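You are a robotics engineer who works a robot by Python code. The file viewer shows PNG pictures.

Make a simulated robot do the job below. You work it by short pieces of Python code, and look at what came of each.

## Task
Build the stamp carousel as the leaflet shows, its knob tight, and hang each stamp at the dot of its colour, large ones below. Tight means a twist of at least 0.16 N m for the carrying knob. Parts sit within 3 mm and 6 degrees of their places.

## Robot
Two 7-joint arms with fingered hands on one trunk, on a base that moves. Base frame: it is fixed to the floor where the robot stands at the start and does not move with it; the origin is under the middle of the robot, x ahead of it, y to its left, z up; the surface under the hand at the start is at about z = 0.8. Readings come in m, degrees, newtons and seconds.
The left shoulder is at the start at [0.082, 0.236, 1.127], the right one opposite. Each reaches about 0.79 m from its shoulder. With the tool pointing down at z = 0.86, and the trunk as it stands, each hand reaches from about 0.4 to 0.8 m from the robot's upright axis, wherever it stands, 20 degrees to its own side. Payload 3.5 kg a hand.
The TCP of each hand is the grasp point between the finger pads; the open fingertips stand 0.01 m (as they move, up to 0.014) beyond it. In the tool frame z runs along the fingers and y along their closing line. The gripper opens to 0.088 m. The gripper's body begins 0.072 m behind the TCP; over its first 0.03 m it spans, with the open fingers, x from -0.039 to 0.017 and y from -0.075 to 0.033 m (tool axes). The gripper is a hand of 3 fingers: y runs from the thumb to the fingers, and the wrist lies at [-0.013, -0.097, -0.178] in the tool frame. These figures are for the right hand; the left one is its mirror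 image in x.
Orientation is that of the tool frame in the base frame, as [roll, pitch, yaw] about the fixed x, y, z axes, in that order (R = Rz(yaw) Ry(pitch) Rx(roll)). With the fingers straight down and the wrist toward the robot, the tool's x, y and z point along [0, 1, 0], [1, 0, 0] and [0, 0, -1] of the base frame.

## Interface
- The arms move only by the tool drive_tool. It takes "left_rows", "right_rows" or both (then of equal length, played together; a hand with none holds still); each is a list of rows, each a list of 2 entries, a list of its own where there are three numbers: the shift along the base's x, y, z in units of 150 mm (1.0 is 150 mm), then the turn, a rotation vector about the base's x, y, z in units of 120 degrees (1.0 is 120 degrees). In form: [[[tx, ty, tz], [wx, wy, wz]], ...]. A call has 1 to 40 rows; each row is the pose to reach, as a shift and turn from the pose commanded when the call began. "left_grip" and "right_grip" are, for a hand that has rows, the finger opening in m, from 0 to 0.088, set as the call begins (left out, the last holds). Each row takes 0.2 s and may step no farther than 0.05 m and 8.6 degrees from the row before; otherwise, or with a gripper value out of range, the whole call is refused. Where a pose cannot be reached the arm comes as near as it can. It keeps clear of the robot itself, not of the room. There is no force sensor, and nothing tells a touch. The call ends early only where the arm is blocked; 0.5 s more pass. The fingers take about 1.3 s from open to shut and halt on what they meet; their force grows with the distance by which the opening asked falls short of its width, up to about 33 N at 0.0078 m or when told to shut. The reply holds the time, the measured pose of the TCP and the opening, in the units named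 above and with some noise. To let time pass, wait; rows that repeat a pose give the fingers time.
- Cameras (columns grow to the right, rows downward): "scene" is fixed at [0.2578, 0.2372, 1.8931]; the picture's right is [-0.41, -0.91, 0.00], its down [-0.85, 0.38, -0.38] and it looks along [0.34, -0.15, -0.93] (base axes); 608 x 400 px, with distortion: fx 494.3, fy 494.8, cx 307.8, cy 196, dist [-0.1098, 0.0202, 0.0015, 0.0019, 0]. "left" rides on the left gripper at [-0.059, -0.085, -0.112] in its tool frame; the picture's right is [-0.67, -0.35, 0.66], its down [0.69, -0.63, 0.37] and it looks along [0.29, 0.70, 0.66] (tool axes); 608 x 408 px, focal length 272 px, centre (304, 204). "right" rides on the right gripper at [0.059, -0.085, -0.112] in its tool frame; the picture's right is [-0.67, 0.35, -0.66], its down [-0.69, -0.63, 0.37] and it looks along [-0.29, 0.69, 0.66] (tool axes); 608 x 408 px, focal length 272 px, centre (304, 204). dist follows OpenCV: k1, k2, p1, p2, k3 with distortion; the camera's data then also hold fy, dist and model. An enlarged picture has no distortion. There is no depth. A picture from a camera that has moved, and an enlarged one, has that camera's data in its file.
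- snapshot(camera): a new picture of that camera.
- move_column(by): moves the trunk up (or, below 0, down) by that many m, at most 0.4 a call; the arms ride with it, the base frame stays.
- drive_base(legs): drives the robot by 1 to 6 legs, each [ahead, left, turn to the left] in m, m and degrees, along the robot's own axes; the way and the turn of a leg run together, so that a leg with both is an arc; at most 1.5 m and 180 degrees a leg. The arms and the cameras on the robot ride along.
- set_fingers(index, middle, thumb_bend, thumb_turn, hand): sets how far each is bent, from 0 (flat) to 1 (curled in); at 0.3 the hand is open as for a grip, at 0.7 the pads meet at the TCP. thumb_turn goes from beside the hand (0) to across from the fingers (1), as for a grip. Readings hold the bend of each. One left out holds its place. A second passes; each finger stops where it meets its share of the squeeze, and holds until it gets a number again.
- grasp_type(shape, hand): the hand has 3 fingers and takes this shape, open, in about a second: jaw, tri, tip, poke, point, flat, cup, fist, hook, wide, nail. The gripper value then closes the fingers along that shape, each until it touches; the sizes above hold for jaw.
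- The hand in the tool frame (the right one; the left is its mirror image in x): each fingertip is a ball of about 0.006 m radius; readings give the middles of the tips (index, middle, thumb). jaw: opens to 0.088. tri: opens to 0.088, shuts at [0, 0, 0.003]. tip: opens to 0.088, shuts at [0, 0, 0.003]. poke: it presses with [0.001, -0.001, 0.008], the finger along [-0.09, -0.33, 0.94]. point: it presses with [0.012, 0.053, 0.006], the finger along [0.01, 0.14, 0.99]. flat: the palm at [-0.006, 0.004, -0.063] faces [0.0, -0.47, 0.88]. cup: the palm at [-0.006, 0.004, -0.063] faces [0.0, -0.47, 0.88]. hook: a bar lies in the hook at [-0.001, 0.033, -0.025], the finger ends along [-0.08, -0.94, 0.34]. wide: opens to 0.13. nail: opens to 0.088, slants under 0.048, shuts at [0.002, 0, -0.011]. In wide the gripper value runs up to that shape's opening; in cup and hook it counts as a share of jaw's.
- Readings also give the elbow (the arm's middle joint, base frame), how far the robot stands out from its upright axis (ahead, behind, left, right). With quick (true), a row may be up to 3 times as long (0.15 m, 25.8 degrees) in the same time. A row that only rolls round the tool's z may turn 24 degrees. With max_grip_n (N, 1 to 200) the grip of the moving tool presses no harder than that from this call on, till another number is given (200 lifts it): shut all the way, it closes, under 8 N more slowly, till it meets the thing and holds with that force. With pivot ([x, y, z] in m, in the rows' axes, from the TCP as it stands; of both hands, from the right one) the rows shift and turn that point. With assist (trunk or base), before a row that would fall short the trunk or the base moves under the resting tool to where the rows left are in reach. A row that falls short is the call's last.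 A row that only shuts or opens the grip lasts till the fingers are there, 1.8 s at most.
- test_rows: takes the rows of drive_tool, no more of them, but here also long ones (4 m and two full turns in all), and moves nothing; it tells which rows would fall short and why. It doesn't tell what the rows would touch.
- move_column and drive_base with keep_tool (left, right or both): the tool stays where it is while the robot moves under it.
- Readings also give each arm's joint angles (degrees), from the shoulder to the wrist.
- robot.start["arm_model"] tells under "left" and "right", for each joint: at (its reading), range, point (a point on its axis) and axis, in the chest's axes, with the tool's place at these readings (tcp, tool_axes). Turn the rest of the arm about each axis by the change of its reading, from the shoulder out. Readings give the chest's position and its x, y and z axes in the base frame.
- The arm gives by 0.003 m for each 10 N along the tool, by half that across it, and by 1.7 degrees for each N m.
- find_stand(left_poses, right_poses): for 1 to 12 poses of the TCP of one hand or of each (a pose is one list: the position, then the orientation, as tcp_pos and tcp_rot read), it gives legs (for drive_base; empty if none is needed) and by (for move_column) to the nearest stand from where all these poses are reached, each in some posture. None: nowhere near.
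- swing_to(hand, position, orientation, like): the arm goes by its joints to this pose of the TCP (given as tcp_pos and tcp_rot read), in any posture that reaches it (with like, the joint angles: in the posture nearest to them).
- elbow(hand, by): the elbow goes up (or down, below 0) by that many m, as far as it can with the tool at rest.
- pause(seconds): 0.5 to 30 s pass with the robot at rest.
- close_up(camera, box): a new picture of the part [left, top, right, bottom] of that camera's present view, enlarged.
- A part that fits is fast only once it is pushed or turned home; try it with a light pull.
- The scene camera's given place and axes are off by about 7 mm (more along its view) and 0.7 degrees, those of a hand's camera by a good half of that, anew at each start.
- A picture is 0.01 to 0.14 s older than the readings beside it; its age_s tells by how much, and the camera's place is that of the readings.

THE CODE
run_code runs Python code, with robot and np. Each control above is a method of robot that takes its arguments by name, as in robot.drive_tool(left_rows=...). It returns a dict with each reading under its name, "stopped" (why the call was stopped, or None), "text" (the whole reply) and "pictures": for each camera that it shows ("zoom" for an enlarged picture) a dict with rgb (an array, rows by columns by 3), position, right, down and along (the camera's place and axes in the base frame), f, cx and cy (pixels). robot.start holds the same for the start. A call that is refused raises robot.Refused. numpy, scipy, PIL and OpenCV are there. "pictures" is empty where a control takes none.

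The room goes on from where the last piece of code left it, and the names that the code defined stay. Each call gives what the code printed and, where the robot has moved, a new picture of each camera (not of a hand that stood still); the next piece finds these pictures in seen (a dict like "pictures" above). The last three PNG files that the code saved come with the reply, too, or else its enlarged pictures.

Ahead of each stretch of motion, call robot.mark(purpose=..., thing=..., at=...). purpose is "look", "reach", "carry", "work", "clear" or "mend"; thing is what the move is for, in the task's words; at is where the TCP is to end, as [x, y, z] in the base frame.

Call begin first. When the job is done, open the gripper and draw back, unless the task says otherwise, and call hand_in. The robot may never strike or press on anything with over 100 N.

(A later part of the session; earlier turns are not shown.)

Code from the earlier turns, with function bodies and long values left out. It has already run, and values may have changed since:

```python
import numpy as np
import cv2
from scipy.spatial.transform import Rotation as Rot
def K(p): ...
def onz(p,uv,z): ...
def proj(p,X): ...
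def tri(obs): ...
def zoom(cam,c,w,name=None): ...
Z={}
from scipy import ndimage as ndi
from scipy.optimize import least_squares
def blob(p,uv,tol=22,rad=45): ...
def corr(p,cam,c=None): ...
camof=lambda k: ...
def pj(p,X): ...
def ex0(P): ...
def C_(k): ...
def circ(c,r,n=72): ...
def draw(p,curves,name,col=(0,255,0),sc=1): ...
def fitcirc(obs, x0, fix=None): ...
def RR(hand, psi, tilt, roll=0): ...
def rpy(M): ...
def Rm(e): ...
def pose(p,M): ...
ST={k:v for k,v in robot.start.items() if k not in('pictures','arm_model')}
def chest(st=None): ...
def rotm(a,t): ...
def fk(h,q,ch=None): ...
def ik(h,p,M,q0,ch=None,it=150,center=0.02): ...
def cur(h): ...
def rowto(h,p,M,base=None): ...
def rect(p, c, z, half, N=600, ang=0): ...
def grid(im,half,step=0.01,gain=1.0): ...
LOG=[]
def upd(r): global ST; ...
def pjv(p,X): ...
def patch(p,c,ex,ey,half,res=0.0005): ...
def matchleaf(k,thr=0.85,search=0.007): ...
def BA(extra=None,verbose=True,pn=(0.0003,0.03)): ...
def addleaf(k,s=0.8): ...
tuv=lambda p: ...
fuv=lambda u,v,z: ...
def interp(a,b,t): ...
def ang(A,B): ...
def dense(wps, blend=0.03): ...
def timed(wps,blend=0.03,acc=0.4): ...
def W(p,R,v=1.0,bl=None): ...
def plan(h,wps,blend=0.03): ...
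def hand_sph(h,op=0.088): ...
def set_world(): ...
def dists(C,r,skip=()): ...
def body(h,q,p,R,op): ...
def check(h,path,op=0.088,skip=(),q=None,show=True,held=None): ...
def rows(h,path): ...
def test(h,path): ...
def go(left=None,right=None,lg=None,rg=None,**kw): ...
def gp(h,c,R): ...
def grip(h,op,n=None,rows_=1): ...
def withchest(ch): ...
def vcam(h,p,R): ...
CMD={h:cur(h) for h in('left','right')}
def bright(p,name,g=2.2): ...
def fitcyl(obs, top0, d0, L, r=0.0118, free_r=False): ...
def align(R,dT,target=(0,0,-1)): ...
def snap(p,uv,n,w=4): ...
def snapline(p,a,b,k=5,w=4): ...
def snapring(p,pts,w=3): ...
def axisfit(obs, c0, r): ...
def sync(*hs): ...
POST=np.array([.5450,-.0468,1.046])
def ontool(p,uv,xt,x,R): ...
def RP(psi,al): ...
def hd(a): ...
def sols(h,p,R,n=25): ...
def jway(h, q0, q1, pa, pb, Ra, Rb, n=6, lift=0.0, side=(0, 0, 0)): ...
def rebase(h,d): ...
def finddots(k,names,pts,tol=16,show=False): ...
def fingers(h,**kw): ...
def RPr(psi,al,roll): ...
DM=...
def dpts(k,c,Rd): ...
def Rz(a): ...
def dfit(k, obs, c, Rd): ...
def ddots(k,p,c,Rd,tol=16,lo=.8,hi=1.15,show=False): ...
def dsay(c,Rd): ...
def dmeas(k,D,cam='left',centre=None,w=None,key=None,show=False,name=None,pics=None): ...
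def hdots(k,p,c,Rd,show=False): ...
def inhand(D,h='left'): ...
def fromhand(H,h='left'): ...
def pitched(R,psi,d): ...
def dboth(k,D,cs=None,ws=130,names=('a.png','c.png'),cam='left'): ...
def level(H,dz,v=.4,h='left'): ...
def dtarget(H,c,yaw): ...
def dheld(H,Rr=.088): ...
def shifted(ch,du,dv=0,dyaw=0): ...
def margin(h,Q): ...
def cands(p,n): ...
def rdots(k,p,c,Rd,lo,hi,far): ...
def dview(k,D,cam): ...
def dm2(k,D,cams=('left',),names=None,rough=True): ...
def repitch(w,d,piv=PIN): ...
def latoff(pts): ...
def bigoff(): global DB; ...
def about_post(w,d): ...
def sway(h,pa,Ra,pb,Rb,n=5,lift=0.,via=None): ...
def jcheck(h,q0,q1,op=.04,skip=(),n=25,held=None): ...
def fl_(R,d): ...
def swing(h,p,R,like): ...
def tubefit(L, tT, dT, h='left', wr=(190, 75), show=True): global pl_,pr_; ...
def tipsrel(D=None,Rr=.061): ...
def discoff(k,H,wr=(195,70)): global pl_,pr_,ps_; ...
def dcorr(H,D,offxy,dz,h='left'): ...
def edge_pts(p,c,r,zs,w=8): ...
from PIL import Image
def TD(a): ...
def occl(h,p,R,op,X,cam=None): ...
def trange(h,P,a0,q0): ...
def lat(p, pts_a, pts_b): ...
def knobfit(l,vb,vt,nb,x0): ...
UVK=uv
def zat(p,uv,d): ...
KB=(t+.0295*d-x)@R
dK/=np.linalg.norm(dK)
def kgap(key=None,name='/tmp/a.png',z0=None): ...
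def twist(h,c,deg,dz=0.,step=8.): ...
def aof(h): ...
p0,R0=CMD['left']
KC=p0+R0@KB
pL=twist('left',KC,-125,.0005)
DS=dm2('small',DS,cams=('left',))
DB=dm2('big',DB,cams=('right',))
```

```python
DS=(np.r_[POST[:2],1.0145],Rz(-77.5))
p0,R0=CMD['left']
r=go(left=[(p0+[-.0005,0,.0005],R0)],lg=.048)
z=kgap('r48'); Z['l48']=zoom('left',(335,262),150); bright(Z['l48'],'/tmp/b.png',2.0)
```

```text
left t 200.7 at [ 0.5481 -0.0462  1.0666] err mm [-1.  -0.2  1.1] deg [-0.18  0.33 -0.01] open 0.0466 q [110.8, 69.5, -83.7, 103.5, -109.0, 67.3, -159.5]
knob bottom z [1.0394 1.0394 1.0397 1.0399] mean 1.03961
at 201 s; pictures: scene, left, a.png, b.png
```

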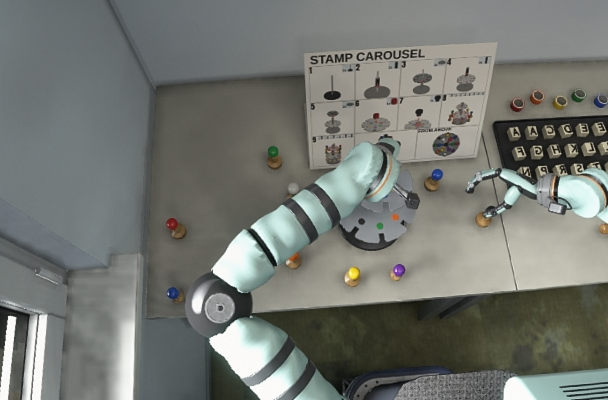

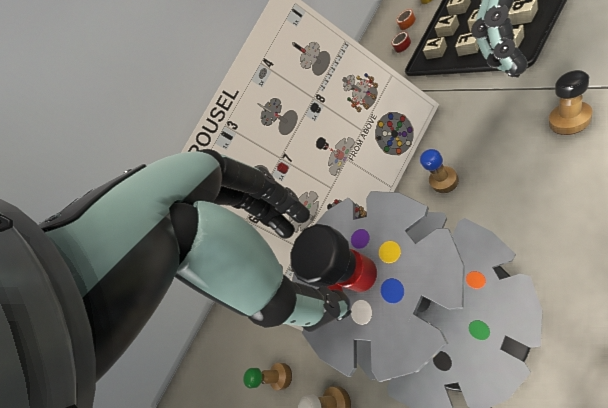

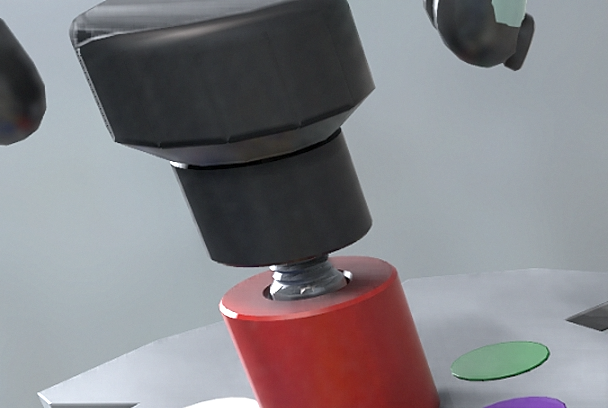

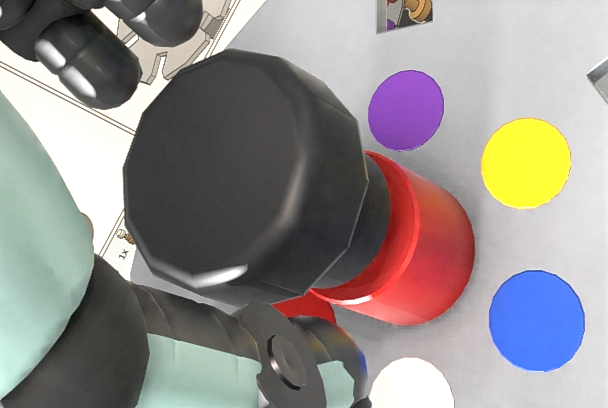

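```python
RK0=align(TD(80),dK); OFF=np.array([-.0022,-.0016,0])   # knob axis in the tool frame
def kpose(a,zb):
    R=Rz(a-80)@RK0; c=np.array([.5455-.0011*(80-a)/125,-.0473,zb+.0248]); return (c-R@OFF,R)
def arc(a0,a1,z0,z1,step):
    n=int(np.ceil(abs(a1-a0)/step)); s=np.r_[.45,.85,np.ones(n-2),.85,.45]; s=np.cumsum(s)/s.sum()
    return [kpose(a0+(a1-a0)*t,z0+(z1-z0)*t) for t in s]
AH,AL=86,-49
def back(zb,wait=3):
    pL=[CMD['left']]*wait+arc(aof('left'),AH,zb,zb,16); return go(left=pL,lg=.047,quick=True)
def stroke(zb,a1=AL,step=12,n=14):
    pL=[CMD['left']]*4+arc(AH,a1,zb,zb-.00125*(AH-a1)/360,step); return go(left=pL,lg=0.0,quick=True,max_grip_n=n)
print(robot.test_rows(left_rows=rows('left',arc(aof('left'),AH,z,z,16)+arc(AH,AL,z,z,12)))['text'][:200])
back(z,0)
Z['l49']=zoom('left',(335,262),150); bright(Z['l49'],'/tmp/c.png',2.0)
stroke(z); z=kgap('r49'); bright(zoom('left',(335,262),150),'/tmp/b.png',2.0)
```

```text
every row is in reach
left fingertips at the last pose, as now bent (base frame): [[0.562, -0.074, 1.061], [0.573, -0.064, 1.061], [0.527, -0.024, 1.061]]
left t 203.9 at [ 0.5425 -0.0456  1.0642] err mm [-1.  -0.  -0.1] deg [ 0.02  0.34 -0.1 ] open 0.0475 q [128.3, 33.2, -110.5, 65.3, -124.4, 144.5, -85.5]
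left t 209.1 at [ 0.546  -0.0458  1.0645] err mm [-1.1  1.3  0.6] deg [ 0.24  0.03 -0.11] open 0.0251 q [109.2, 69.5, -82.4, 102.8, -106.9, 66.3, -164.7]
knob bottom z [1.0389 1.039  1.0393 1.0394] mean 1.03917
at 209 s; pictures: scene, left, c.png, a.png, b.png
```

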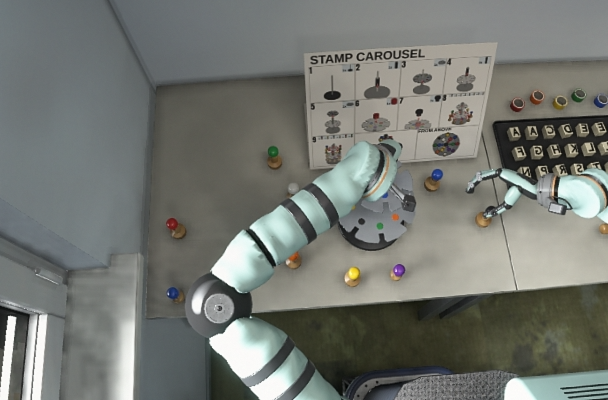

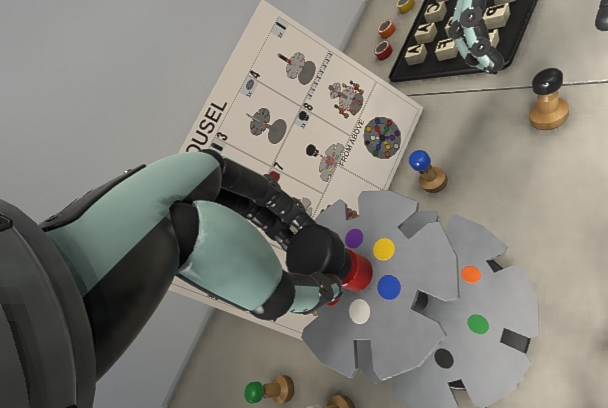

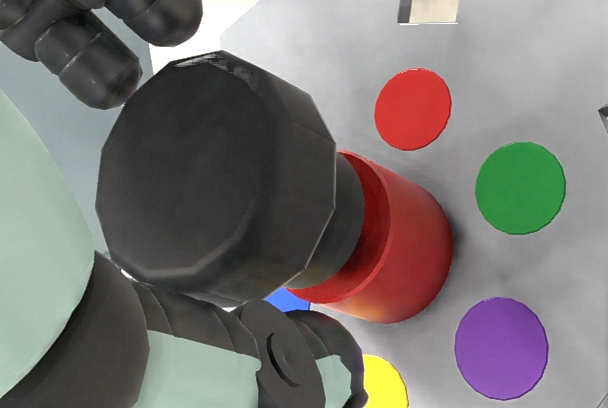

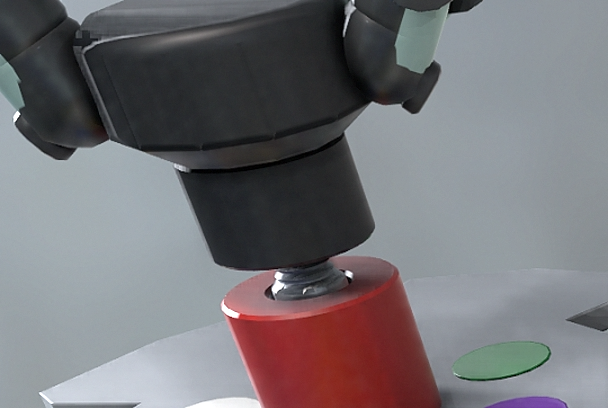

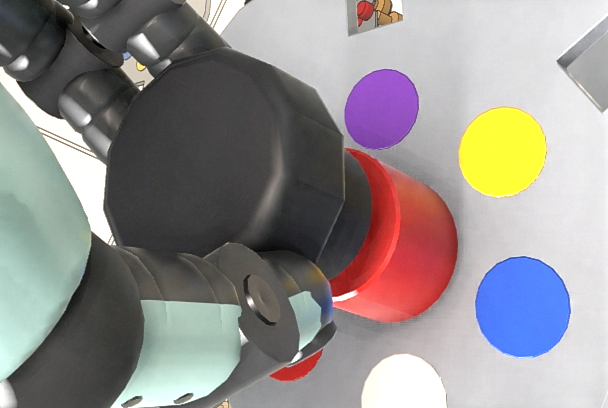

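```python
zs=[z]
for i in range(5):
    back(z); stroke(z); z=kgap(); zs.append(z)
    DB_=dm2('big',DB,cams=('right',))
    if z<1.0367 or zs[-2]-z<.00015: break
kgap('r50'); bright(zoom('left',(335,262),150),'/tmp/b.png',2.0); print(np.round(zs,5))
```

```text
left t 213.3 at [ 0.5432 -0.0458  1.0633] err mm [-0.3 -0.2 -0.6] deg [0.2  0.12 0.  ] open 0.0466 q [127.7, 32.6, -110.9, 64.7, -124.1, 144.0, -85.2]
left t 217.9 at [ 0.5453 -0.0476  1.0642] err mm [-1.8 -0.5  0.8] deg [ 0.15 -0.32 -0.3 ] open 0.0244 q [109.6, 69.6, -82.8, 103.1, -106.9, 66.1, -164.5]
knob bottom z [1.0511 1.0382 1.0376 1.0376] mean 1.04114
[5] res 2.28 centre [ 0.5467 -0.0463  0.9003] yaw -106.9 normal [-0.0009 -0.0004  1.    ] tilt 0.06
knob bottom z [1.051  1.0382 1.0376 1.0376] mean 1.04112
[1.0392 1.0411]
at 218 s; pictures: scene, a.png, b.png
```

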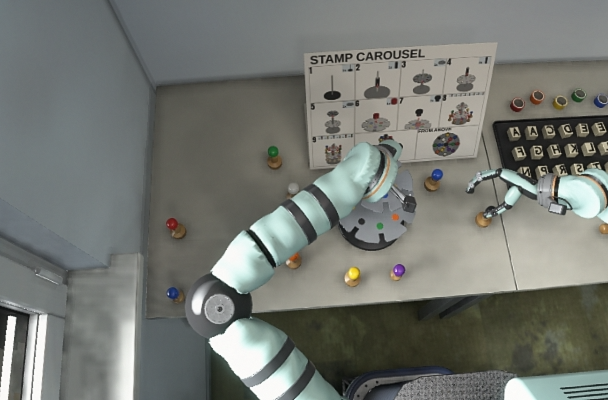

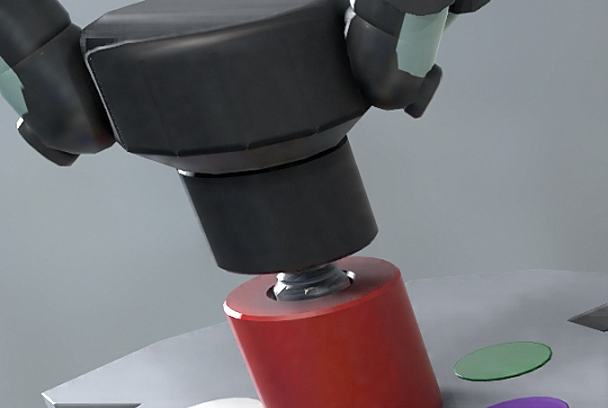

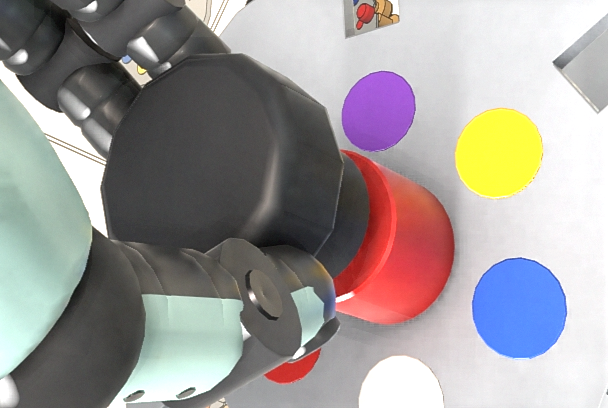

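```python
def kgap(key=None,name='/tmp/a.png'):
    p=zoom('right',UVK+[4,12],90) if key is None or key not in Z else Z[key]
    if key: Z[key]=p
    bright(p,name,1.4); p=corr(p,'right'); im=cv2.GaussianBlur(p['rgb'].astype(float),(3,3),0)
    az=np.degrees(np.arctan2(*(POST[:2]-p['position'][:2])[::-1])); out=[]; cs=[]
    def scan(r,th,z0,z1):
        zs=np.arange(z0,z1,-.00004); uv=pjv(p,np.c_[np.tile(POST[:2]+r*hd(az+180+th)[:2],(len(zs),1)),zs])
        return zs,np.array([ndi.map_coordinates(im[...,c],[uv[:,1]-.5,uv[:,0]-.5],order=1) for c in range(3)])
    for th in(-45,-38,38,45):
        zs,v=scan(.011,th,1.045,1.030); out.append(zs[np.argmax(v[0]>75)])
        zs,v=scan(.012,th,1.0365,1.030); g=np.gradient(v[1]); g[zs>out[-1]-.0006]=0; cs.append(zs[g.argmin()])
    gap=np.mean(out)-np.mean(cs); print('knob',np.round(out,4),'collar',np.round(cs,4),'gap mm %.2f'%(gap*1000)); return 1.0337+gap
for k in('r46','r47','r48','r49','r50'): z=kgap(k)
def kpose(a,zb):
    R=Rz(a-80)@RK0; t=(80-a)/125; c=np.array([.5455-.0015*t,-.0473+.0005*t,zb+.0248]); return (c-R@OFF,R)
z=1.0387; zs=[]
for i in range(4):
    back(z,2); stroke(z); zs.append(kgap()); z-=.00047
    DB_=dm2('big',DB,cams=('right',))
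    if abs(np.degrees(np.arctan2(DB_[1][1,0],DB_[1][0,0]))+106.9)>2: break
kgap('r51'); bright(zoom('left',(335,262),150),'/tmp/b.png',2.0); print(np.round(zs,5))
```

```text
knob [1.0397 1.0398 1.0401 1.0402] collar [1.0332 1.0333 1.0354 1.0349] gap mm 5.76
knob [1.039  1.039  1.0391 1.0392] collar [1.0329 1.033  1.0346 1.0348] gap mm 5.25
knob [1.0394 1.0394 1.0397 1.0398] collar [1.0333 1.0334 1.0349 1.0351] gap mm 5.41
knob [1.039  1.039  1.0392 1.0393] collar [1.0334 1.0334 1.0349 1.0351] gap mm 4.92
knob [1.0383 1.0382 1.0376 1.0376] collar [1.0333 1.033  1.0346 1.0344] gap mm 4.10
left t 221.9 at [ 0.5427 -0.0462  1.0638] err mm [-0.8 -0.6  0.4] deg [0.   0.14 0.1 ] open 0.047 q [127.9, 32.6, -110.9, 64.8, -123.8, 143.8, -84.9]
left t 226.5 at [ 0.5458 -0.0472  1.0632] err mm [-0.9 -0.7  0.2] deg [ 0.01 -0.31 -0.2 ] open 0.026 q [110.1, 69.9, -83.3, 103.5, -106.5, 65.7, -164.1]
knob [1.038  1.0381 1.0385 1.0386] collar [1.0334 1.0334 1.0354 1.0351] gap mm 3.98
[5] res 2.29 centre [ 0.5448 -0.0454  0.9013] yaw -106.9 normal [ 0.0001 -0.0022  1.    ] tilt 0.13
left t 230.5 at [ 0.5443 -0.0456  1.0639] err mm [ 0.8 -0.   0.9] deg [0.   0.14 0.1 ] open 0.0464 q [128.2, 32.9, -111.2, 65.1, -123.2, 143.4, -84.7]
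left t 235.4 at [ 0.5469 -0.0451  1.0624] err mm [ 0.2  1.4 -0.1] deg [-0.13 -0.3   0.11] open 0.0244 q [109.3, 69.6, -82.9, 103.3, -107.2, 65.5, -163.8]
knob [1.0376 1.0376 1.0383 1.0386] collar [1.0334 1.0334 1.0355 1.0351] gap mm 3.66
[5] res 2.18 centre [ 0.5455 -0.0442  0.9012] yaw -106.9 normal [-0.0021 -0.0009  1.    ] tilt 0.13
left t 239.4 at [ 0.5435 -0.0455  1.0625] err mm [0.  0.1 0. ] deg [-0.    0.04  0.1 ] open 0.0469 q [127.4, 32.8, -110.7, 64.9, -123.8, 143.3, -84.4]
left t 244.8 at [ 0.5462 -0.0479  1.062 ] err mm [-0.5 -1.4 -0. ] deg [-0.06 -0.23 -0.3 ] open 0.0245 q [110.4, 70.1, -83.5, 103.6, -106.2, 65.3, -164.2]
knob [1.0378 1.0378 1.0383 1.0385] collar [1.034  1.0341 1.0361 1.0356] gap mm 3.16
[5] res 2.24 centre [ 0.545  -0.0453  0.902 ] yaw -106.8 normal [-0.0028 -0.0005  1.    ] tilt 0.16
left t 248.8 at [ 0.5439 -0.044   1.0635] err mm [0.4 1.6 1.5] deg [0.   0.14 0.2 ] open 0.0467 q [128.5, 33.0, -111.3, 65.4, -122.9, 143.3, -84.3]
left t 253.9 at [ 0.5452 -0.0468  1.0609] err mm [-1.5 -0.3 -0.7] deg [-0.19 -0.08  0.  ] open 0.0247 q [109.2, 69.7, -83.3, 103.5, -107.1, 65.0, -163.5]
knob [1.0371 1.0371 1.034  1.034 ] collar [1.0338 1.0339 1.0327 1.0304] gap mm 2.83
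[5] res 2.31 centre [ 0.5455 -0.0446  0.9015] yaw -106.9 normal [-0.0017 -0.0006  1.    ] tilt 0.10
knob [1.0371 1.0372 1.034  1.0378] collar [1.0338 1.0339 1.0332 1.0349] gap mm 2.55
[1.0377 1.0374 1.0369 1.0365]
at 254 s; pictures: scene, a.png, b.png
```

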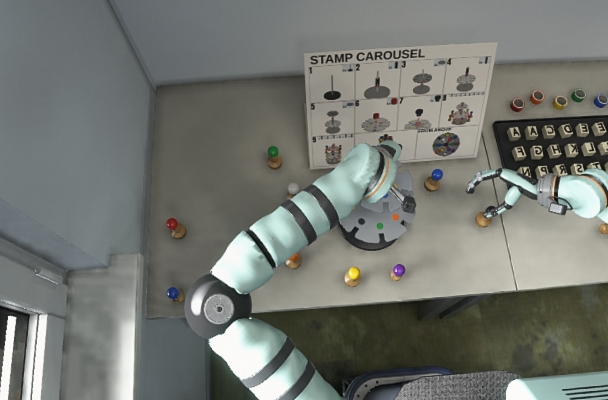

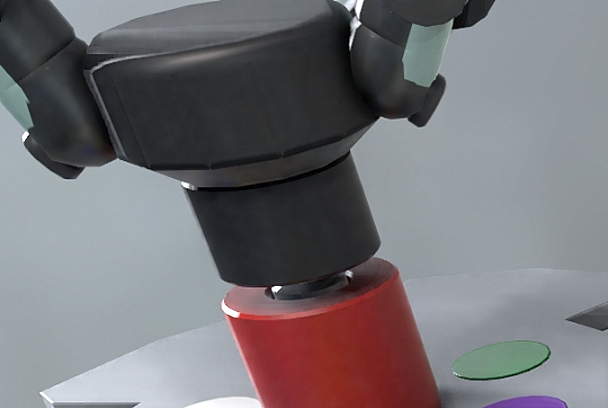

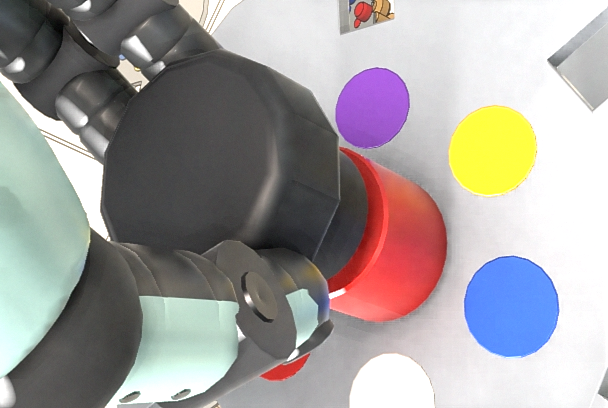

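```python
for i in range(2):
    back(z,2); stroke(z,n=12); z-=.00047
    DB_=dm2('big',DB,cams=('right',))
    kgap('r52_%d'%i,'/tmp/a.png' if i==0 else '/tmp/c.png')
    if abs(np.degrees(np.arctan2(DB_[1][1,0],DB_[1][0,0]))+106.9)>2: break
bright(zoom('left',(335,262),150),'/tmp/b.png',2.0); print(ST['left_fingertips'])
```

```text
left t 257.9 at [ 0.5434 -0.0446  1.0613] err mm [-0.1  1.  -0.3] deg [0.1  0.03 0.  ] open 0.0472 q [127.2, 32.7, -110.7, 65.1, -123.6, 143.1, -84.0]
left t 262.7 at [ 0.5468 -0.0457  1.0625] err mm [0.1 0.8 1.4] deg [ 0.02 -0.16  0.1 ] open 0.0248 q [109.8, 69.7, -83.8, 103.3, -106.8, 65.1, -163.6]
[5] res 2.43 centre [ 0.5454 -0.0447  0.9015] yaw -106.9 normal [-0.0017 -0.0003  1.    ] tilt 0.10
knob [1.0365 1.0359 1.0339 1.034 ] collar [1.0337 1.0338 1.0301 1.0305] gap mm 3.06
left t 266.7 at [ 0.5429 -0.0453  1.0619] err mm [-0.6  0.3  0.8] deg [-0.2   0.15  0.39] open 0.046 q [127.4, 32.7, -110.8, 65.1, -123.1, 142.8, -83.7]
left t 271.3 at [ 0.5455 -0.0457  1.0607] err mm [-1.2  0.8  0.1] deg [-0.12 -0.15  0.  ] open 0.0259 q [111.1, 70.0, -84.9, 103.7, -106.2, 64.6, -163.3]
[4] res 0.12 centre [ 0.5452 -0.0447  0.9016] yaw -106.7 normal [ 0.001  -0.0012  1.    ] tilt 0.09
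knob [1.0361 1.0359 1.0339 1.0339] collar [1.0338 1.0338 1.0318 1.0331] gap mm 1.83
[[-0.0051, 0.0185, 0.0023], [0.0091, 0.0174, 0.0028], [-0.001, -0.0208, 0.0022]]
at 271 s; pictures: scene, a.png, c.png, b.png
```

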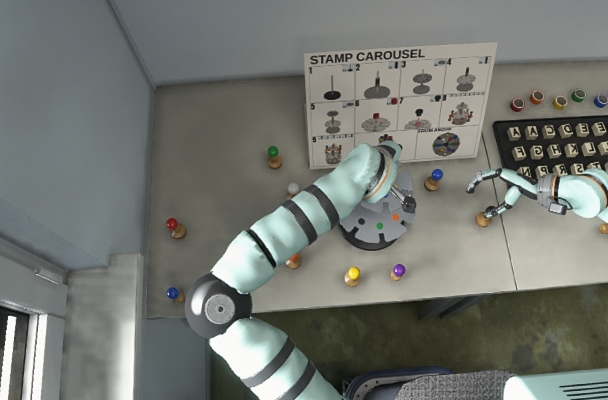

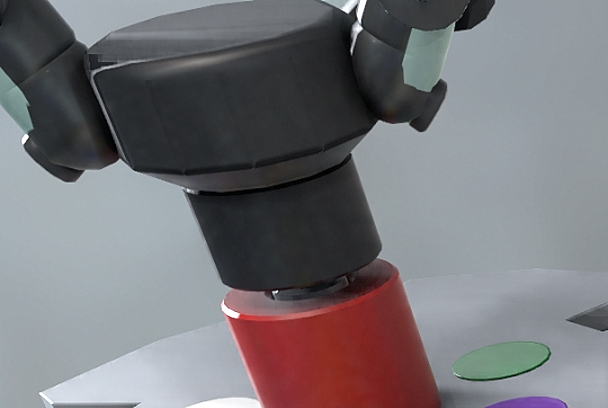

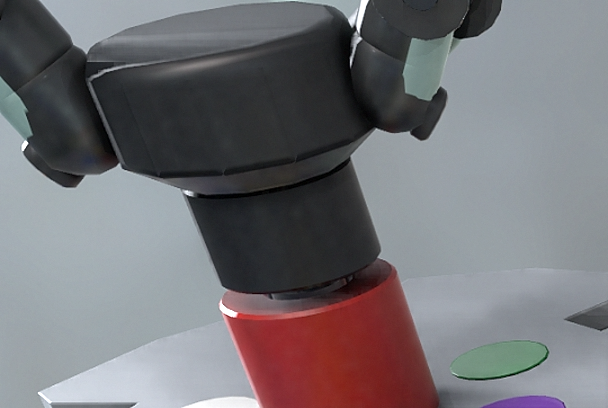

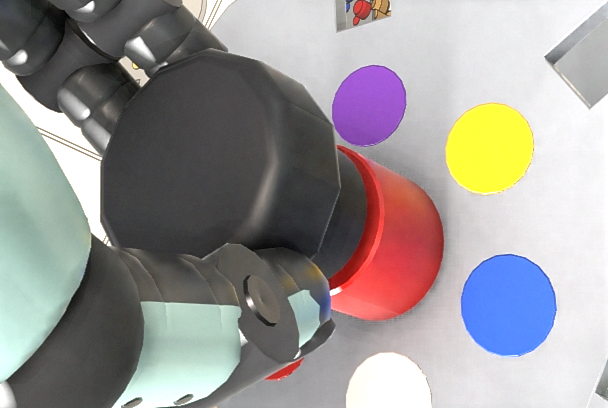

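```python
back(z,2); bright(zoom('left',(335,262),150),'/tmp/c.png',2.0); stroke(z,n=12); z-=.00047
DB_=dm2('big',DB,cams=('right',))
kgap('r53'); Z['l53']=zoom('left',(335,262),150); bright(Z['l53'],'/tmp/b.png',2.0); print(ST['left_fingertips'])
```

```text
left t 275.4 at [ 0.5422 -0.0459  1.0608] err mm [-1.3 -0.3  0.2] deg [0.3  0.02 0.31] open 0.0459 q [128.8, 33.0, -111.2, 65.5, -123.5, 144.1, -84.6]
left t 280.0 at [ 0.5455 -0.0463  1.0601] err mm [-1.2  0.2 -0. ] deg [ 0.09 -0.1  -0.1 ] open 0.0266 q [112.0, 70.0, -85.6, 103.5, -105.3, 64.5, -163.8]
[5] res 2.18 centre [ 0.5455 -0.0447  0.9015] yaw -106.9 normal [-0.0014 -0.0004  1.    ] tilt 0.08
knob [1.0355 1.0356 1.0338 1.0338] collar [1.0338 1.0331 1.0305 1.0305] gap mm 2.68
[[-0.0062, 0.0177, 0.0034], [0.0085, 0.0166, 0.0033], [-0.001, -0.021, 0.002]]
at 280 s; pictures: scene, c.png, a.png, b.png
```

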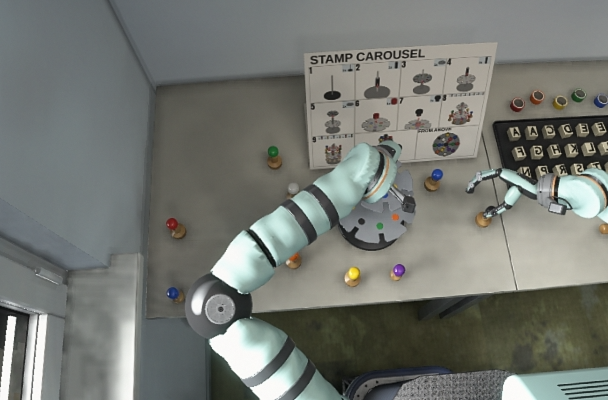

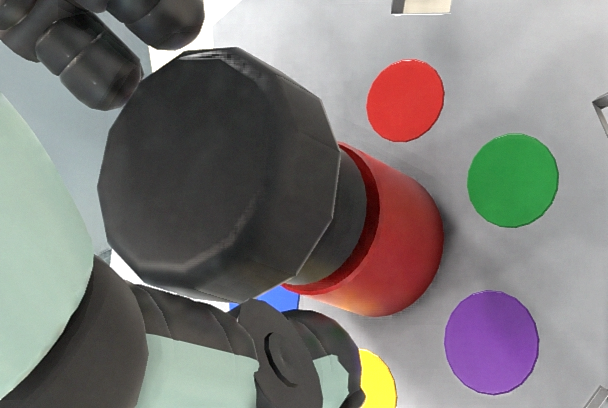

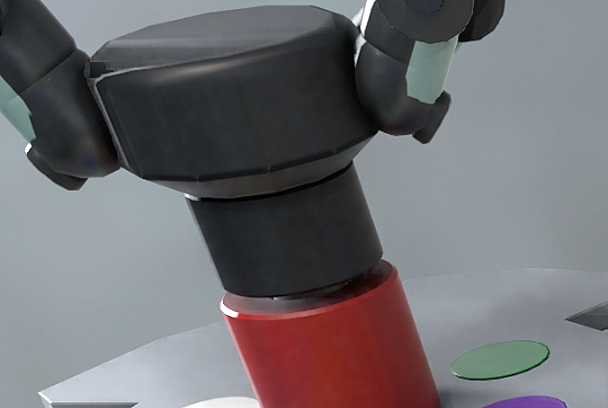

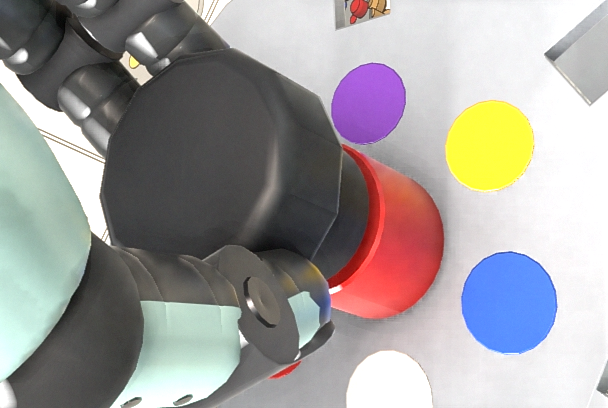

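```python
back(z,2); stroke(z,n=12,step=9); z-=.00047
DB_=dm2('big',DB,cams=('right',))
kgap('r54'); Z['l54']=zoom('left',(335,262),150); bright(Z['l54'],'/tmp/b.png',2.0); print(ST['left_fingertips'])
```

```text
left t 283.9 at [ 0.5441 -0.0457  1.0601] err mm [ 0.6 -0.1 -0. ] deg [-0.1   0.04  0.3 ] open 0.0454 q [128.9, 32.9, -112.1, 65.5, -121.3, 142.0, -83.3]
left t 289.2 at [ 0.5466 -0.0453  1.0598] err mm [-0.1  1.2  0.1] deg [-0.05 -0.09  0.2 ] open 0.0269 q [112.5, 70.4, -85.8, 103.6, -105.3, 64.4, -163.5]
[5] res 2.24 centre [ 0.5455 -0.0445  0.9015] yaw -106.9 normal [-0.0021 -0.      1.    ] tilt 0.12
knob [1.0339 1.0338 1.034  1.034 ] collar [1.0331 1.0331 1.0319 1.0306] gap mm 1.72
[[-0.0046, 0.0193, 0.0037], [0.009, 0.0149, 0.0029], [-0.0039, -0.021, 0.0031]]
at 289 s; pictures: scene, a.png, b.png
```

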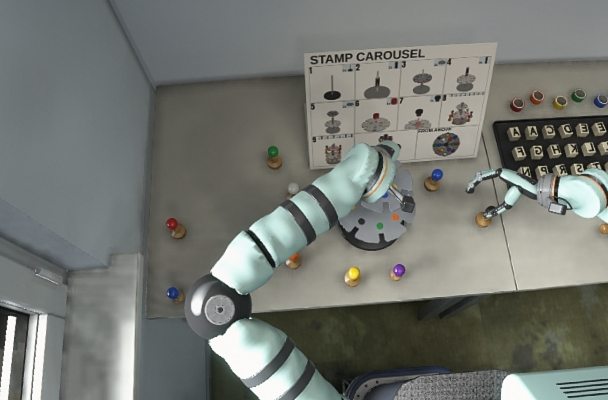

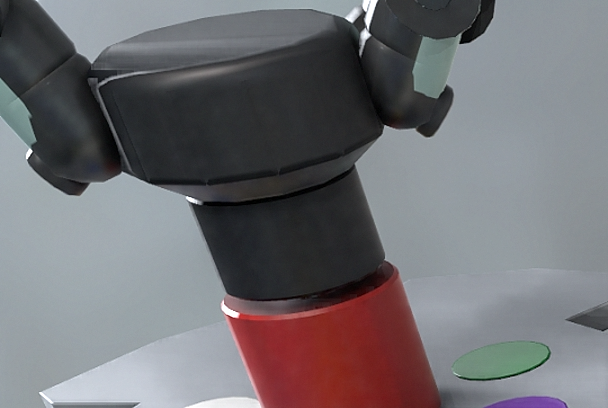

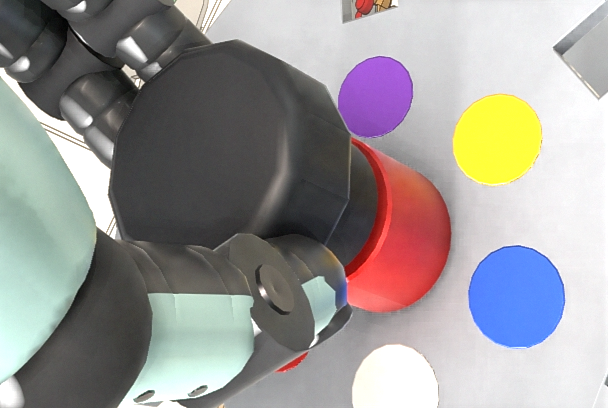

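```python
def camyaw(ref=None):
    # true yaw of the left camera against the small disc, from its dots; the nominal camera pose is the commanded one
    p0,R0=CMD['left']; v=vcam('left',p0,R0); uv=pjv(v,dpts('small',*DS)); c=(uv.min(0)+uv.max(0))/2
    p=zoom('left',c+[8,0],165); q=dict(p); q.update({k:v[k] for k in('position','right','down','along')}); q=corr(q,'left')
    F=rdots('small',q,*DS,.7,1.4,2.5); ring=pjv(q,dpts('small',*DS))
    u=ring[3]
    if 20<u[0]<588 and 20<u[1]<388:
        cc,n=blob(q,u,25,60); rg=pjv(q,dpts('small',*DS)[3]+circ([0,0,0],.0074,24)); A=abs(cv2.contourArea(rg.astype(np.float32)))
        if .8<n/A<1.25: F['white']=cc+.5
    def res(x):
        P=dpts('small',DS[0]+x[:3],Rz(x[3])@DS[1]); return (pjv(q,P[[DM['small']['cols'].index(n) for n in F]])-np.array(list(F.values()))).ravel()
    s=least_squares(res,np.zeros(4),x_scale=[.001]*3+[1]); x,R=cur('left')
    print(list(F),'hand yaw vs command %.3f'%(-s.x[3]),'shift mm',np.round(-s.x[:3]*1000,2),'res',np.round(np.abs(s.fun).max(),2),'reading',np.round(np.degrees(Rot.from_matrix(R@R0.T).as_rotvec()),2)); return -s.x[3]
for i in range(3): camyaw()
```

```text
['purple', 'blue', 'yellow'] hand yaw vs command 0.312 shift mm [0.09 1.78 0.86] res 0.11 reading [-0.05 -0.09  0.2 ]
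['purple', 'blue', 'yellow'] hand yaw vs command 0.311 shift mm [0.07 1.78 0.88] res 0.1 reading [-0.05 -0.09  0.2 ]
['purple', 'blue', 'yellow'] hand yaw vs command 0.317 shift mm [0.08 1.78 0.88] res 0.1 reading [-0.05 -0.09  0.2 ]
at 289 s; pictures: 648_zoom.png, 649_zoom.png, 650_zoom.png
```

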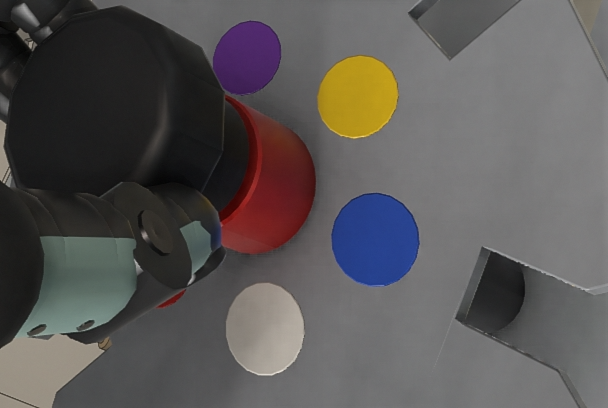

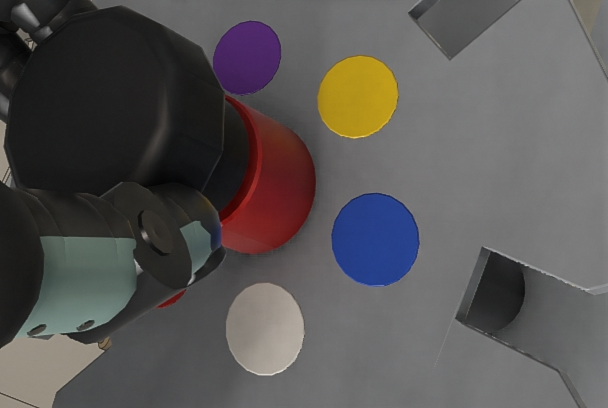

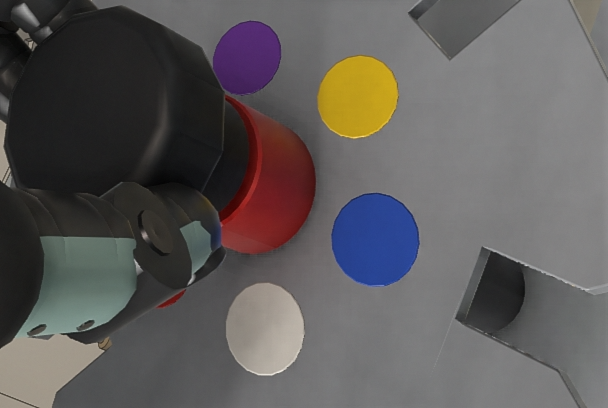

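```python
y0=camyaw()
r=go(left=[CMD['left']]*3,lg=.047)
y1=camyaw(); print('torque about',(y0-y1)/1.7)
kgap('r55'); Z['l55']=zoom('left',(335,262),150); bright(Z['l55'],'/tmp/b.png',2.0)
```

```text
['purple', 'blue', 'yellow'] hand yaw vs command 0.312 shift mm [0.07 1.78 0.89] res 0.11 reading [-0.05 -0.09  0.2 ]
left t 291.6 at [ 0.5488 -0.0464  1.0592] err mm [ 2.1  0.1 -0.5] deg [0.04 0.12 0.1 ] open 0.0467 q [112.4, 70.3, -85.7, 103.4, -105.1, 64.5, -163.8]
['purple', 'blue', 'yellow'] hand yaw vs command 0.167 shift mm [0.8  1.49 0.21] res 0.16 reading [0.04 0.12 0.1 ]
torque about 0.08537182710167332
knob [1.0353 1.0352 1.0353 1.0354] collar [1.0343 1.0344 1.0308 1.0327] gap mm 2.26
at 292 s; pictures: scene, left, a.png, b.png
```

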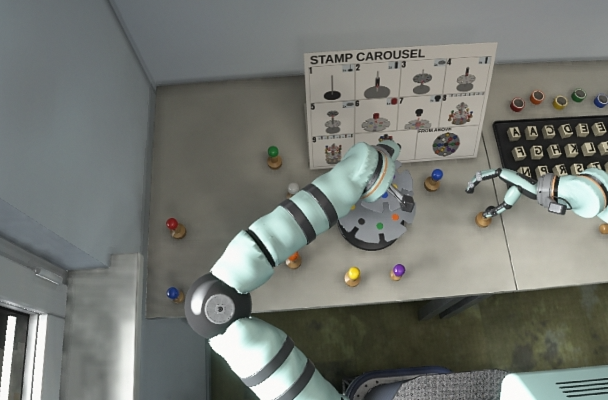

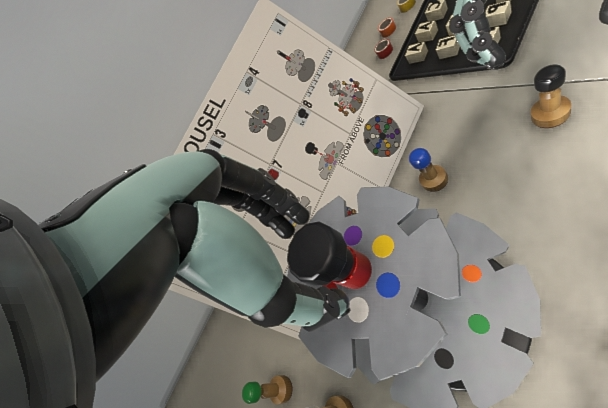

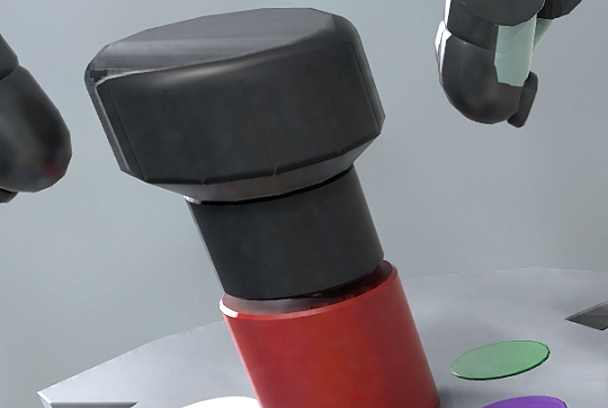

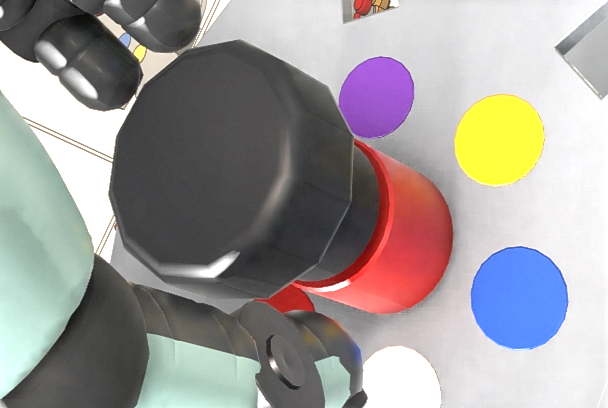

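```python
def kphase(p,low,up=()):
    a=[np.degrees(np.arctan2(*(onz(p,uv,z)[:2]-c)[::-1])) for pts,z in((low,1.0512),(up,1.0627)) if len(pts) for c in[fitcirc([(p,pts)],[.545,-.0468,z,.0165],fix=[2,3])[0][:2]] for uv in pts]
    ph=np.degrees(np.angle(np.exp(1j*np.radians(a)*12).mean()))/12; print('corners',np.round(a,1),'phase %.1f'%ph); return ph
kphase(C_('l55'),[(326,88),(352,138),(351,203),(327,262)],[(239,40),(188,51),(143,86),(116,137),(109,195),(124,247)])
z=1.0352
go(left=arc(aof('left'),10,z,z,16),quick=True)
y_free=camyaw()
go(left=[CMD['left']]*5+arc(10,-25,z,z-.001,6),lg=0.0,max_grip_n=28)
y0=camyaw(); print(ST['left_fingertips'])
DB_=dm2('big',DB,cams=('right',))
kgap('r56'); Z['l56']=zoom('left',(335,262),150); bright(Z['l56'],'/tmp/b.png',2.0)
```

```text
corners [-125.1 -156.   173.   144.7 -100.4  -68.9  -37.6   -8.9   20.7   50.4] phase -7.8
left t 293.3 at [ 0.5465 -0.0453  1.0585] err mm [ 0.6 -0.7 -1.4] deg [-0.08  0.09  0.1 ] open 0.0467 q [125.0, 56.9, -97.2, 102.9, -130.5, 100.3, -108.4]
['purple', 'green', 'blue', 'yellow'] hand yaw vs command -0.330 shift mm [-0.02 -1.79 -0.27] res 1.53 reading [-0.08  0.09  0.1 ]
left t 297.2 at [ 0.5448 -0.0498  1.0598] err mm [-1.8 -4.2  0.9] deg [ 0.09 -0.37  0.01] open 0.0202 q [118.0, 66.6, -90.4, 107.1, -121.8, 76.7, -134.2]
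['purple', 'blue', 'yellow'] hand yaw vs command -0.031 shift mm [-2.41 -5.09  1.03] res 0.2 reading [ 0.09 -0.37  0.01]
[[-0.0028, 0.015, 0.0033], [0.0109, 0.0163, 0.0041], [-0.0029, -0.0218, 0.0022]]
[5] res 1.73 centre [ 0.5453 -0.0446  0.9015] yaw -106.9 normal [-0.0003  0.002   1.    ] tilt 0.12
knob [1.0342 1.0342 1.0341 1.0342] collar [1.0333 1.0333 1.0319 1.0323] gap mm 1.45
at 297 s; pictures: scene, right, left, a.png, b.png
```

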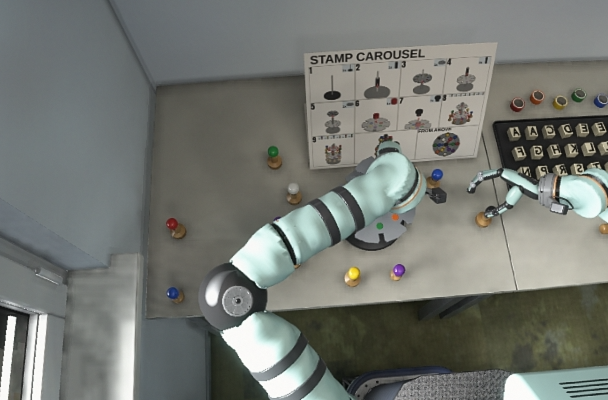

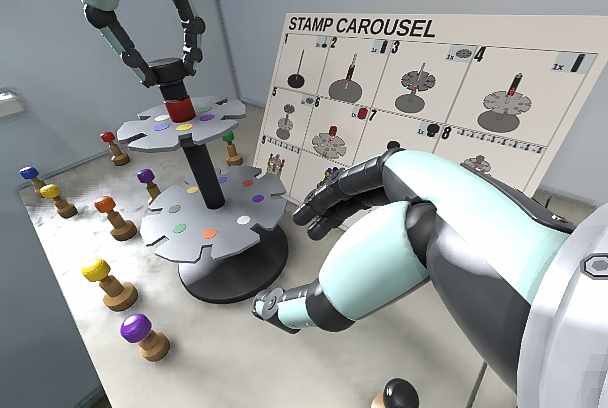

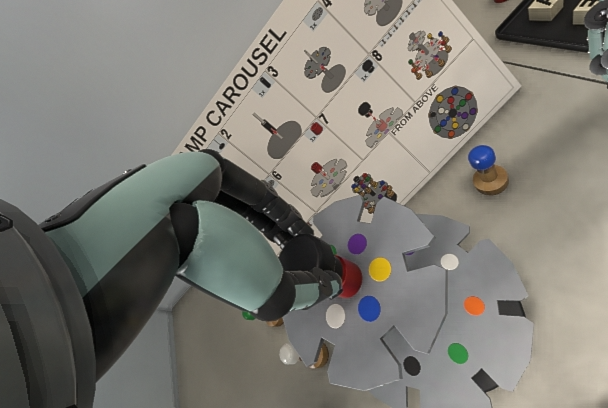

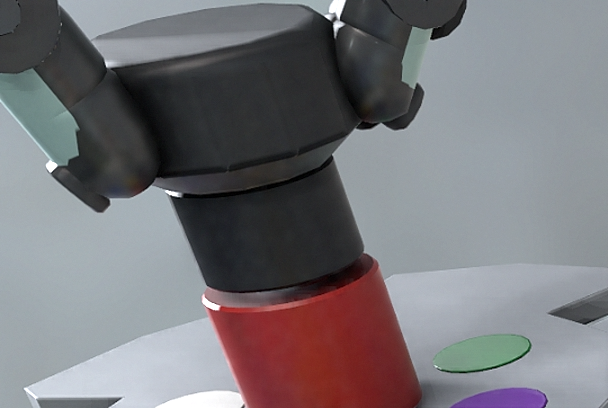

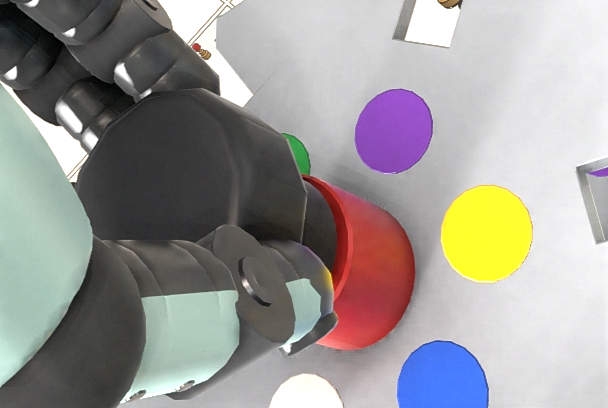

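```python
y0=camyaw()
r=go(left=[CMD['left']]*3,lg=.047)
y1=camyaw(); print('torque about',(y0-y1)/1.7)
kgap('r57'); Z['l57']=zoom('left',(335,262),150); bright(Z['l57'],'/tmp/b.png',2.0)
```

```text
['purple', 'blue', 'yellow'] hand yaw vs command -0.288 shift mm [-2.83 -6.66  0.88] res 0.22 reading [ 0.09 -0.37  0.01]
left t 299.0 at [ 0.5462 -0.046   1.0582] err mm [-0.4 -0.4 -0.7] deg [ 0.08 -0.14 -0.1 ] open 0.0475 q [117.8, 66.9, -90.5, 107.2, -121.6, 76.6, -134.6]
['purple', 'blue', 'yellow'] hand yaw vs command -0.214 shift mm [-0.42 -0.29 -0.11] res 0.13 reading [ 0.08 -0.14 -0.1 ]
torque about -0.043815621692026165
knob [1.0334 1.0333 1.0327 1.0326] collar [1.0325 1.0324 1.0304 1.0319] gap mm 1.20
at 299 s; pictures: scene, right, left, a.png, b.png
```

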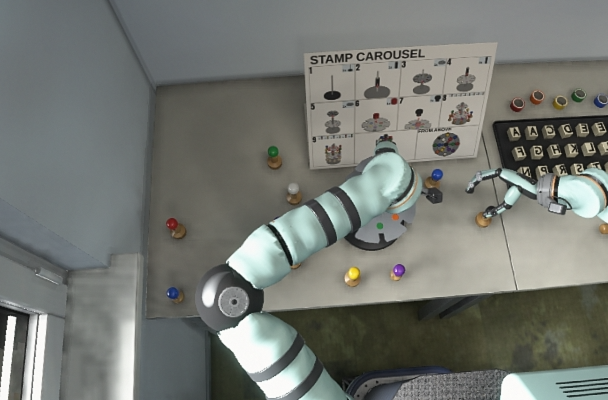

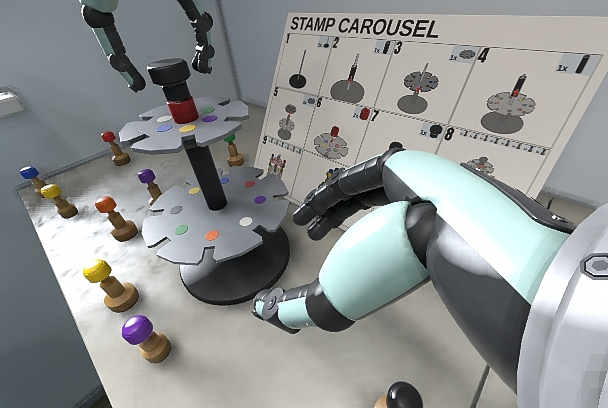

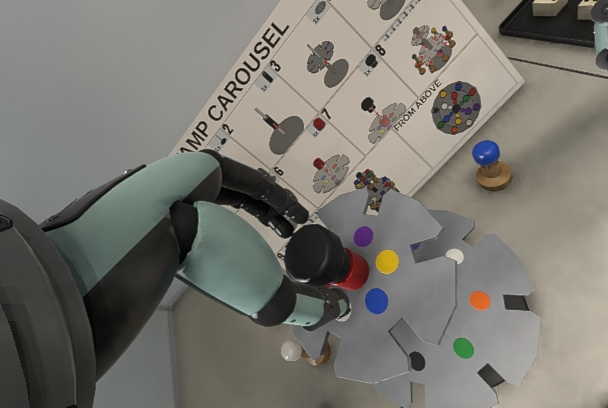

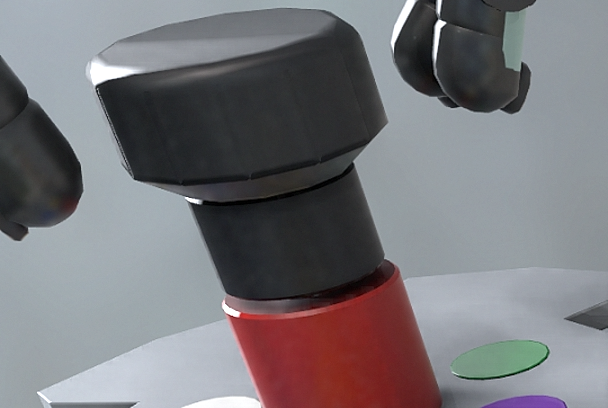

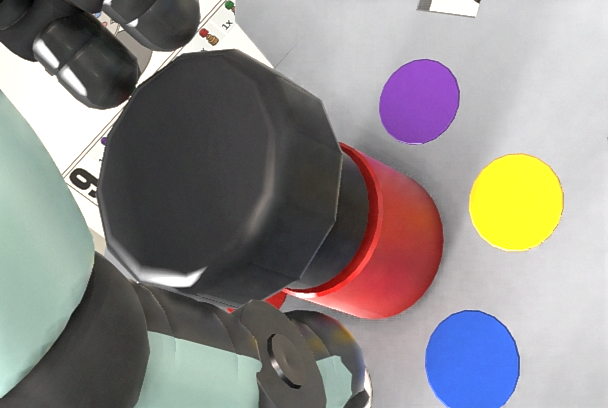

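```python
kphase(C_('l57'),[(323,101),(341,157),(332,221),(300,278)],[(233,50),(186,52),(143,83),(112,131),(98,188),(106,241)])
print('l53'); kphase(C_('l53'),[(321,98),(342,148),(338,211),(312,262)],[(230,48),(181,57),(140,88),(112,140),(101,196),(111,244)])
print('l54'); kphase(C_('l54'),[(326,88),(351,138),(349,203)],[(239,40),(188,51),(143,86),(116,137),(109,195)])
a=np.hstack([Z['r55']['rgb'][:260,60:420],Z['r57']['rgb'][:260,60:420]]); Image.fromarray((255*np.clip(a/255*3,0,1)).astype(np.uint8)).resize((1440,520),Image.BICUBIC).save('/tmp/a.png')
for d in LOG[-6:]: print(d['t'],d['robot x, y, heading'],d['chest position'],d['right_tcp_pos'])
```

```text
corners [-109.7 -140.6 -170.9  159.5  -80.5  -50.8  -21.5    7.8   37.2   65.7] phase 8.7
l53
corners [-131.2 -160.8  169.2  143.1 -100.8  -69.9  -41.3  -11.2   17.8   44.3] phase -11.1
l54
corners [-127.4 -158.4  170.7 -101.1  -69.2  -37.5   -8.4   21.5] phase -8.7
283.9 [-0.0214, 0.0216, -20.5] [-0.0015, 0.0085, 1.1173] [0.4314, -0.2115, 0.9991]
289.2 [-0.0214, 0.0216, -20.5] [-0.0001, 0.0101, 1.1153] [0.4328, -0.2112, 0.999]
291.6 [-0.0214, 0.0216, -20.5] [-0.0003, 0.0103, 1.116] [0.4333, -0.211, 0.9988]
293.3 [-0.0214, 0.0216, -20.5] [-0.0004, 0.0099, 1.116] [0.4332, -0.2114, 0.9987]
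297.2 [-0.0214, 0.0215, -20.5] [-0.0007, 0.0086, 1.1159] [0.4329, -0.2112, 0.9986]
299.0 [-0.0214, 0.0216, -20.5] [-0.0007, 0.0083, 1.1155] [0.4333, -0.2105, 0.9977]
at 299 s; pictures: a.png
```

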